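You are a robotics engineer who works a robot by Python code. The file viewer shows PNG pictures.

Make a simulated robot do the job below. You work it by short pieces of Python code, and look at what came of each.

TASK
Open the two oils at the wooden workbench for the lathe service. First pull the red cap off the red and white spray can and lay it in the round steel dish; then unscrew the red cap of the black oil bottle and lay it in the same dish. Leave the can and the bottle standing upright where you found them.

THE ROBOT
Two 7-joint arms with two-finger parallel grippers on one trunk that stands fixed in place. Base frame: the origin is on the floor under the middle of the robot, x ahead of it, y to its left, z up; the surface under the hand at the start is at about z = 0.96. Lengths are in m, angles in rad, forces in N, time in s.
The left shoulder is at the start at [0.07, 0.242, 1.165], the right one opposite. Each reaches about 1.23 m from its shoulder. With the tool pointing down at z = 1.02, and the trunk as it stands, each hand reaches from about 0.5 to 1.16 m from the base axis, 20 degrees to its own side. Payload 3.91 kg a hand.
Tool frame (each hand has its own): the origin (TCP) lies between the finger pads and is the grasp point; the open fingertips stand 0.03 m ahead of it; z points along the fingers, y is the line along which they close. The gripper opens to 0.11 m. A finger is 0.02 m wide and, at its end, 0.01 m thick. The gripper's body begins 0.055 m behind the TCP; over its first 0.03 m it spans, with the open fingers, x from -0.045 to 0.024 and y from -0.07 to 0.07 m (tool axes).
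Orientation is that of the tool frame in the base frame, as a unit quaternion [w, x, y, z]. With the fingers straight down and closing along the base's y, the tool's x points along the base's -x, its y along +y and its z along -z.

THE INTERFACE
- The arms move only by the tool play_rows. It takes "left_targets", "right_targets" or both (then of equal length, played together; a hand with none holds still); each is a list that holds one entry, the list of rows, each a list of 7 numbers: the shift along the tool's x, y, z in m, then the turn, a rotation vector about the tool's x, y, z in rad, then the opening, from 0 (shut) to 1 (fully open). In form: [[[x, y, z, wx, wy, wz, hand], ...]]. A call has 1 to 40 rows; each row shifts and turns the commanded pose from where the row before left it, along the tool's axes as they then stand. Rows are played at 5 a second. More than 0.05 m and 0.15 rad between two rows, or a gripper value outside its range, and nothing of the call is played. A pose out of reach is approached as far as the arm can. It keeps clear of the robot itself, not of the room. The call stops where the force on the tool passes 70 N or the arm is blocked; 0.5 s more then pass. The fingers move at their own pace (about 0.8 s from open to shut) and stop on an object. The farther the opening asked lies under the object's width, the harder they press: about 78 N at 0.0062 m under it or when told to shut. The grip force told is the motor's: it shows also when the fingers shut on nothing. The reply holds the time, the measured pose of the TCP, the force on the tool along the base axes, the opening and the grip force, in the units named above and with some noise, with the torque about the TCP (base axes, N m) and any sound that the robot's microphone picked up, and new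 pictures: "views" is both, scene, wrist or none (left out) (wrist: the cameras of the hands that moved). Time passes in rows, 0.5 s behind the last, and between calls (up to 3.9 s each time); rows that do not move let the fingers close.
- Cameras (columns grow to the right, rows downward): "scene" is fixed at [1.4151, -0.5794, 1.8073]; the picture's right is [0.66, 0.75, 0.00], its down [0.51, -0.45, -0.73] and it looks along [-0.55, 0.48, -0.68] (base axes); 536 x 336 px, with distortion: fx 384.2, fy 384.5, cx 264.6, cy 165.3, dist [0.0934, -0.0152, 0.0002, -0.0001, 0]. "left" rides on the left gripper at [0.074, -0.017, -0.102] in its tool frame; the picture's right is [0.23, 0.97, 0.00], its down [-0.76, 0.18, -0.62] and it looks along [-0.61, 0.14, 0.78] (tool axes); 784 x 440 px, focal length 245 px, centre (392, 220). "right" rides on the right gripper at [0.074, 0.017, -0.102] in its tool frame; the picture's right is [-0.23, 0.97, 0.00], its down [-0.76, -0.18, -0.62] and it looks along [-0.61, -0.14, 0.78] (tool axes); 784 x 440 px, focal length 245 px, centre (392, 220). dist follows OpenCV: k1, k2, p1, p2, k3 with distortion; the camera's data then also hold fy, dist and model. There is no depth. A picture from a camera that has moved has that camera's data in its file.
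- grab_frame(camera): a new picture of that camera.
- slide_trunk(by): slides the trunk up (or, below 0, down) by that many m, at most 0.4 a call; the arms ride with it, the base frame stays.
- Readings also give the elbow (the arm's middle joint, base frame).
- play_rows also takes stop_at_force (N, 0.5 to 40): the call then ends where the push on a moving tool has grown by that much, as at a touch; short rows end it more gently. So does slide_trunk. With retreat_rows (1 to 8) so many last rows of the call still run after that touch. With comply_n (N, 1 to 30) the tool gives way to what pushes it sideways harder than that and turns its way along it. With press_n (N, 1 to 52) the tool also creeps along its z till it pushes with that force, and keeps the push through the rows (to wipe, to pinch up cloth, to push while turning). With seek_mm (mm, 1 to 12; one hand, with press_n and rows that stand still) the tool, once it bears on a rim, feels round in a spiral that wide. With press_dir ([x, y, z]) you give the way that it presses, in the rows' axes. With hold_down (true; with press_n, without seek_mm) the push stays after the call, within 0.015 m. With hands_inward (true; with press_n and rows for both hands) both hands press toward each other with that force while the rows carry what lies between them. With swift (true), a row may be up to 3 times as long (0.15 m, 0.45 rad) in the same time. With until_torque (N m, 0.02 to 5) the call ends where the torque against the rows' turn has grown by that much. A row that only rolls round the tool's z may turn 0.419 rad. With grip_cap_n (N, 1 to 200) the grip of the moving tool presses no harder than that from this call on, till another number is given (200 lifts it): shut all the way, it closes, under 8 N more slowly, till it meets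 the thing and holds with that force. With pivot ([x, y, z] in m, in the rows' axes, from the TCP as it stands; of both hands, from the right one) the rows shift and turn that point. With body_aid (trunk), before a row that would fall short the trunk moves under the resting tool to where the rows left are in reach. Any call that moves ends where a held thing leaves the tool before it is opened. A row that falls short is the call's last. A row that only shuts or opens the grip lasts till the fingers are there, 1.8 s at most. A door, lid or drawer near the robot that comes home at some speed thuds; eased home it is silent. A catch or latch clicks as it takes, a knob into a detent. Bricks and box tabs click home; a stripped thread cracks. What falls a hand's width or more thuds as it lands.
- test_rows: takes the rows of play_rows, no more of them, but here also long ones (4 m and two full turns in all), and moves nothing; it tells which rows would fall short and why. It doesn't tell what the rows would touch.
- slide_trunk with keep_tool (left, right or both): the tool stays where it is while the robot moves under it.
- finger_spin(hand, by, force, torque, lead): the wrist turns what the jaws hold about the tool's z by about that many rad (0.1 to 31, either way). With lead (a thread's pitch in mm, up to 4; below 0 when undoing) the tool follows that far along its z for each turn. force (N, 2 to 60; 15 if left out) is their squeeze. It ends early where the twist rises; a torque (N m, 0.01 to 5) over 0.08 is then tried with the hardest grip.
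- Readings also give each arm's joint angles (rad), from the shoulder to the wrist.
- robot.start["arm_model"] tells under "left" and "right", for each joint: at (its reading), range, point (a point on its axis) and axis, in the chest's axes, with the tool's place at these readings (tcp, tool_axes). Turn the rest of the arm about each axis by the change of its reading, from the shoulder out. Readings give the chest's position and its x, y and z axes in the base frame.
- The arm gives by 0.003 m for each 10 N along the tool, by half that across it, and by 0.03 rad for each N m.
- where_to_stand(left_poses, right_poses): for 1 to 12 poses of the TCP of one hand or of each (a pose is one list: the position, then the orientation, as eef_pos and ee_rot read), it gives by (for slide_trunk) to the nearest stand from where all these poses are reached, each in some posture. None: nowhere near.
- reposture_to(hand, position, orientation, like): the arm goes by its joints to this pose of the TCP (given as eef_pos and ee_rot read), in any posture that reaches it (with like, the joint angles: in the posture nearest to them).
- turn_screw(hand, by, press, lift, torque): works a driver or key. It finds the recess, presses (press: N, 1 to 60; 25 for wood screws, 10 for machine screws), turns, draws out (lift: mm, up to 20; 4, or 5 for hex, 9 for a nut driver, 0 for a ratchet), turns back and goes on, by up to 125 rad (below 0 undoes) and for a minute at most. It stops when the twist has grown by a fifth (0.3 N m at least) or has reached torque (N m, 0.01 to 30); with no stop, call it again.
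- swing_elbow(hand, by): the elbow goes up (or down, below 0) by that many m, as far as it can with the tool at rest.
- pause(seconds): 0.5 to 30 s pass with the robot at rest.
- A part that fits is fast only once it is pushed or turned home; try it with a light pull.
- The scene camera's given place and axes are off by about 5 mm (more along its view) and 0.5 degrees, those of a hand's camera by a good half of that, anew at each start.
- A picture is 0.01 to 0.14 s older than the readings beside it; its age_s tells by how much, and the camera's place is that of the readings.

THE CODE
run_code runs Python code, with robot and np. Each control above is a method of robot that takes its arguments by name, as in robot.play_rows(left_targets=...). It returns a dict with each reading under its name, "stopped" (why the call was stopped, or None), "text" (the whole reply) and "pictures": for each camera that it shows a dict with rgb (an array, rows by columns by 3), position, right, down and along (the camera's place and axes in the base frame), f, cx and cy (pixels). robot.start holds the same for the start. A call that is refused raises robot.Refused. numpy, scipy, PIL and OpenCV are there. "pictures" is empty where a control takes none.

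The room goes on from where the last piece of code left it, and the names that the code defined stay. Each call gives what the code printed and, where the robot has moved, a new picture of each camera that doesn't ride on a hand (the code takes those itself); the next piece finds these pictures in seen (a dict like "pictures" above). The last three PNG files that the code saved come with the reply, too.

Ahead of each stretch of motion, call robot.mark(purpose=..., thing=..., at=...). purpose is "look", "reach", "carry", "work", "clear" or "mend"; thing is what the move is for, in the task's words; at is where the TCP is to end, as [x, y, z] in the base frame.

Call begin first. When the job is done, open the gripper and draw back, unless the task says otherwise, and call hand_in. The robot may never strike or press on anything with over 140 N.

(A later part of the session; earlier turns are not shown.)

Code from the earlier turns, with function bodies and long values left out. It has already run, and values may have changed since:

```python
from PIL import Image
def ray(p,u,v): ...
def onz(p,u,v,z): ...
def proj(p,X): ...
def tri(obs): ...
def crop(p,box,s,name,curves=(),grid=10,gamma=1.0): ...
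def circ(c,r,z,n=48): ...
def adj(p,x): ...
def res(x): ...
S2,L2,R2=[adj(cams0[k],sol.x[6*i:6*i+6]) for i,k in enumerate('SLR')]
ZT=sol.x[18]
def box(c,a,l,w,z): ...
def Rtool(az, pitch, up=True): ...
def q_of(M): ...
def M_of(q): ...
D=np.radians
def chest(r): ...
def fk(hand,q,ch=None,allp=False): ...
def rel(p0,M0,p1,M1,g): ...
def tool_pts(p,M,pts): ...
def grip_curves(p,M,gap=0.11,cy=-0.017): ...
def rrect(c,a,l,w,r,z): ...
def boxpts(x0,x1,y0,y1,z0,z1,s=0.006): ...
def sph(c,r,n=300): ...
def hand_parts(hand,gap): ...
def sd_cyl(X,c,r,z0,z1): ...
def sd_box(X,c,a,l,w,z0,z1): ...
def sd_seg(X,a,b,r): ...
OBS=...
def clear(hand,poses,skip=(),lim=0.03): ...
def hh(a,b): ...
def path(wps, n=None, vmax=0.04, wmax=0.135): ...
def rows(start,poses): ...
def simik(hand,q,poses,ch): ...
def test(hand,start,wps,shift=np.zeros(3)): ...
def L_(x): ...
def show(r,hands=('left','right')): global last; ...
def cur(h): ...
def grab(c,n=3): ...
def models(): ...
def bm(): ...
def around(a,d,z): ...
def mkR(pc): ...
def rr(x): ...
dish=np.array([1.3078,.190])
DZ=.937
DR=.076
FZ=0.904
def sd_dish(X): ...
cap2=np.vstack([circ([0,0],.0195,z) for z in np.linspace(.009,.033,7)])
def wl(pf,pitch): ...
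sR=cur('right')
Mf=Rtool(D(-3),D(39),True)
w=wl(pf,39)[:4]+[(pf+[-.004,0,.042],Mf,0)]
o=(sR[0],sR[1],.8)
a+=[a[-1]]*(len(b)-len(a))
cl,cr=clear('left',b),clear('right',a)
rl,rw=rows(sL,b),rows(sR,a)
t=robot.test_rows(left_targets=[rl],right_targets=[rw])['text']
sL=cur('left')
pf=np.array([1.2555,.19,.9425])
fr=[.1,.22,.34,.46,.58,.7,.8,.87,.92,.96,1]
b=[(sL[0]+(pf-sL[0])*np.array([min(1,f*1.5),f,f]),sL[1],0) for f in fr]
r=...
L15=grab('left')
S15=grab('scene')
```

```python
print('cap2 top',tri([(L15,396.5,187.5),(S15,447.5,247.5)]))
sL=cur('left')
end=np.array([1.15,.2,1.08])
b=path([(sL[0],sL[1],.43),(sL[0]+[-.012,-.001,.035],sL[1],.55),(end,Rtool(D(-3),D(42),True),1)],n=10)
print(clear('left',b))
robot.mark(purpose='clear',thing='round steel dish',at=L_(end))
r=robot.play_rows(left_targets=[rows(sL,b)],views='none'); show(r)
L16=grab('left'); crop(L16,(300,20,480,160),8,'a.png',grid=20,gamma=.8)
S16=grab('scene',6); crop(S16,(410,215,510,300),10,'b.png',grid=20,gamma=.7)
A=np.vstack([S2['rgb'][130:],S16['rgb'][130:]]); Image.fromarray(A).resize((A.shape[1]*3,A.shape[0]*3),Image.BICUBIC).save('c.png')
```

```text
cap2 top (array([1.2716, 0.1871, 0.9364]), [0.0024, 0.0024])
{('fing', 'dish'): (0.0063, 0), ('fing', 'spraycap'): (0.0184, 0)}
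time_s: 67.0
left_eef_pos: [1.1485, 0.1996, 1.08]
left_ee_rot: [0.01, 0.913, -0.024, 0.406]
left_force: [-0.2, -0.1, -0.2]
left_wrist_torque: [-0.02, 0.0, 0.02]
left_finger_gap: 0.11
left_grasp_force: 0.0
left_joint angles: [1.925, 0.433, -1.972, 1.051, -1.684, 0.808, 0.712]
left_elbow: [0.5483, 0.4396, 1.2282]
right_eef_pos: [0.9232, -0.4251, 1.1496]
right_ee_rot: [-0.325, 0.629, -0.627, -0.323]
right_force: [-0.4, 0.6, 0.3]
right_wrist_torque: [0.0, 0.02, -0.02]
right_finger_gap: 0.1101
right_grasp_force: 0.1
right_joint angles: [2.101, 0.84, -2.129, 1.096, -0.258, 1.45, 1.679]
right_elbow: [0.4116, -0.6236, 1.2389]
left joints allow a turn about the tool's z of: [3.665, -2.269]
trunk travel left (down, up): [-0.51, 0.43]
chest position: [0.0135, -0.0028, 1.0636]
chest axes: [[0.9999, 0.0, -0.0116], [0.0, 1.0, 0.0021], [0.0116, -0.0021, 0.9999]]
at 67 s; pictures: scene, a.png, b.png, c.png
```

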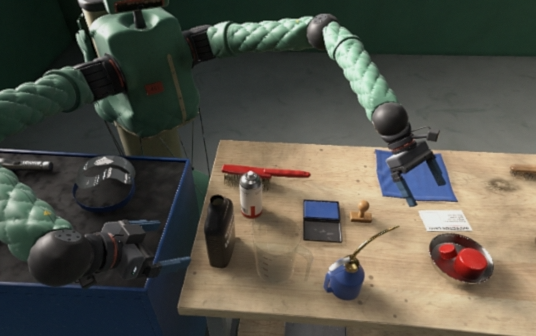

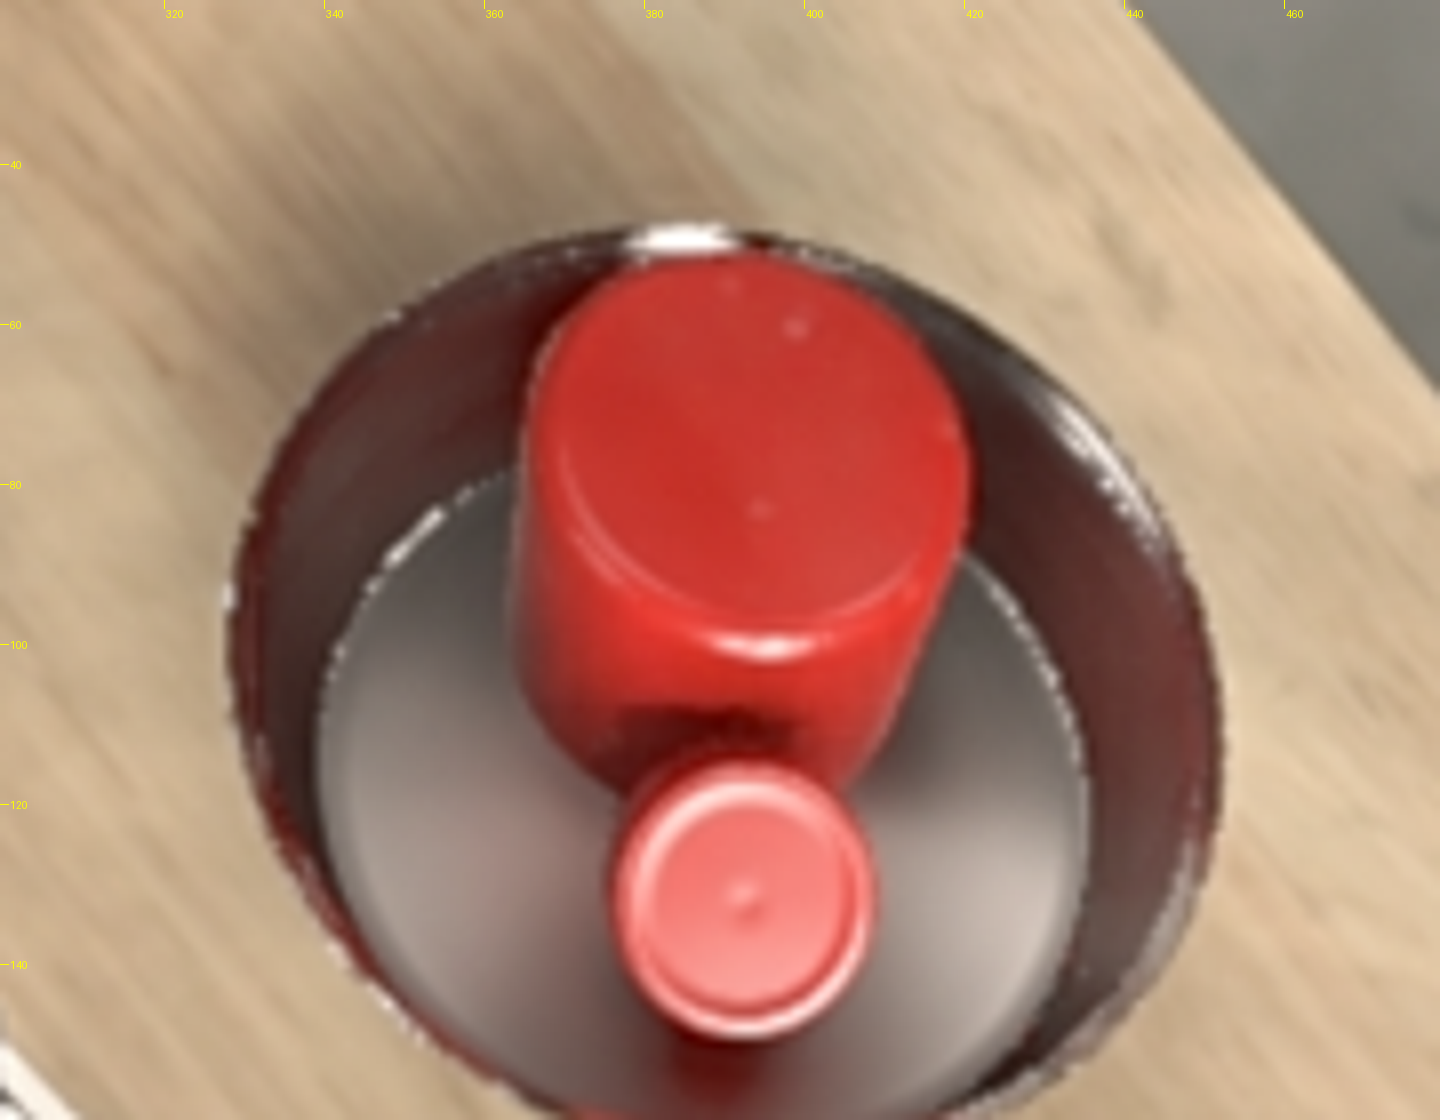

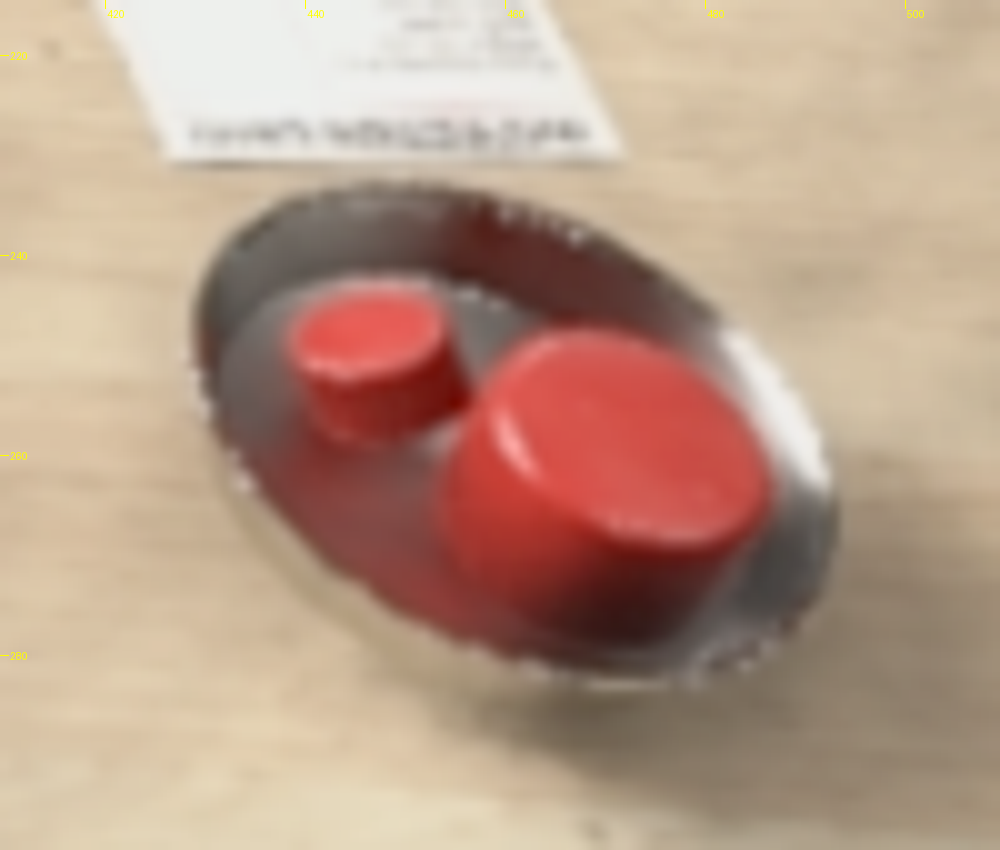

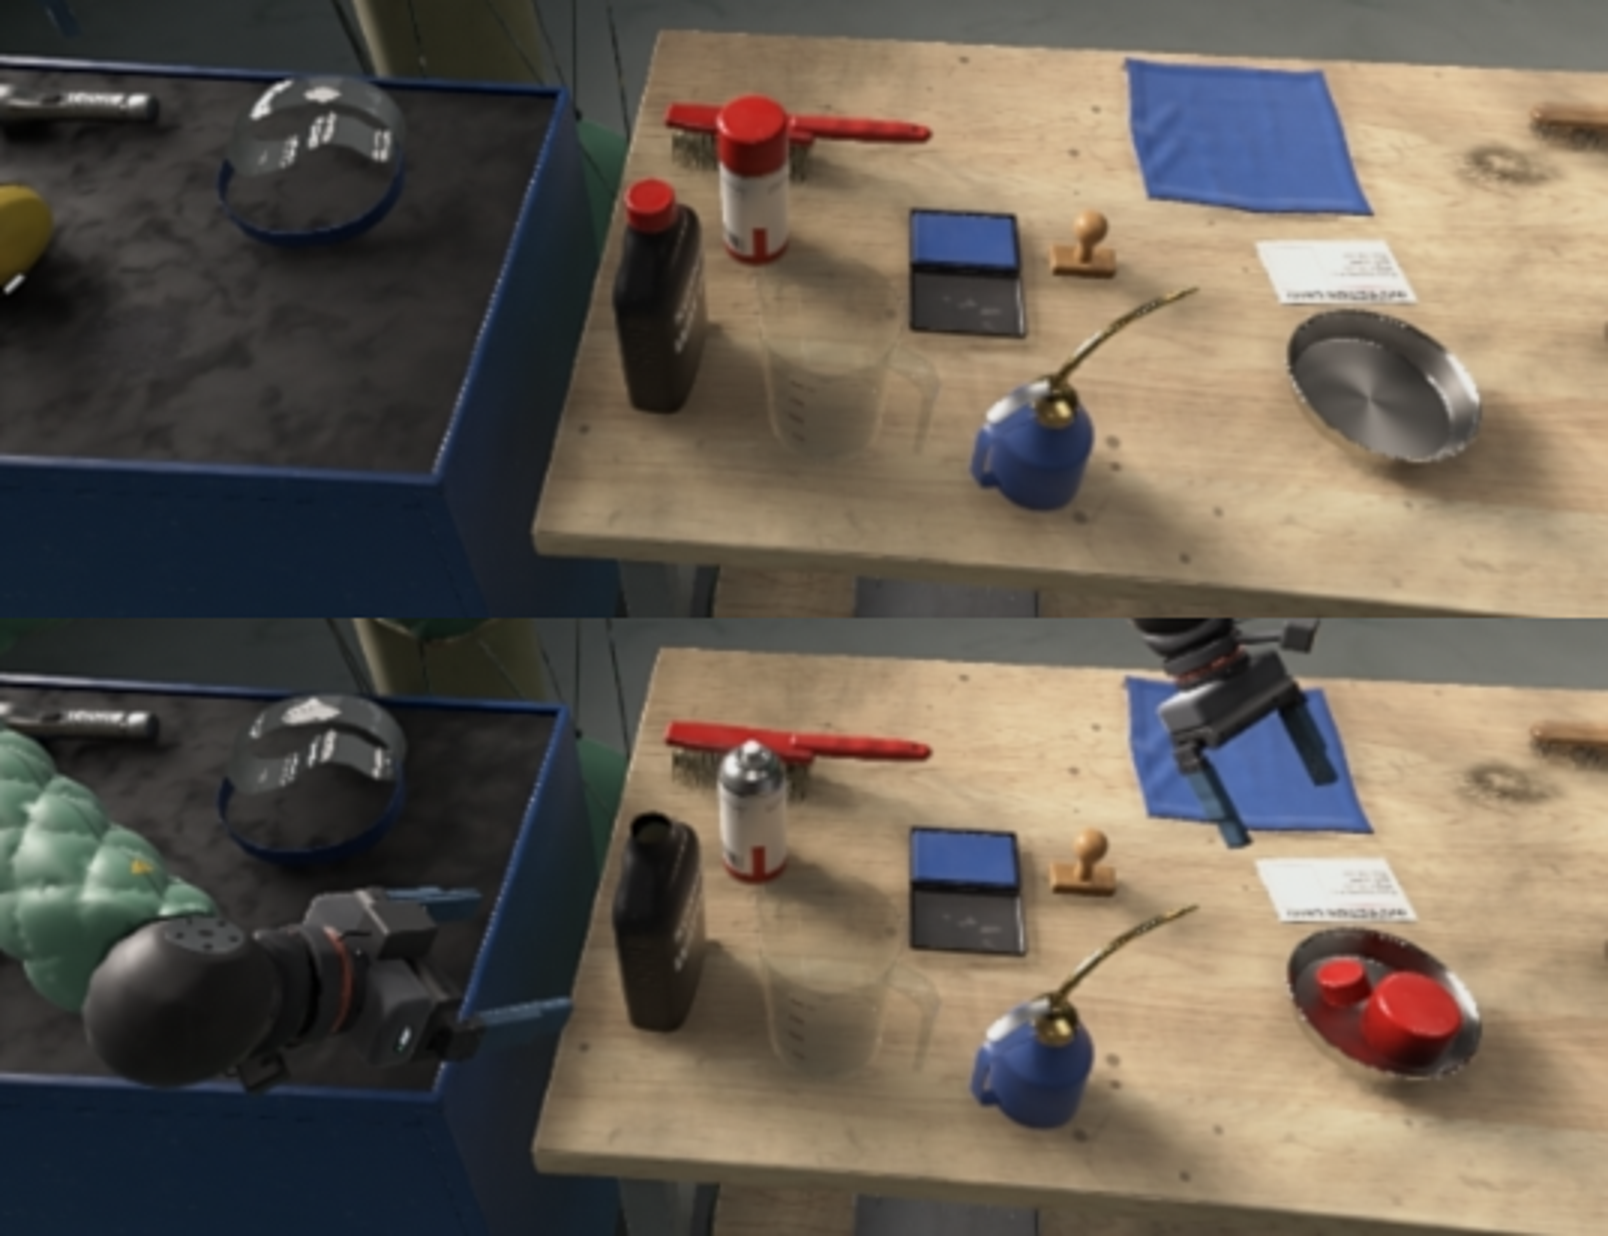

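Request:
hand_in()

```text
Handed in.
```

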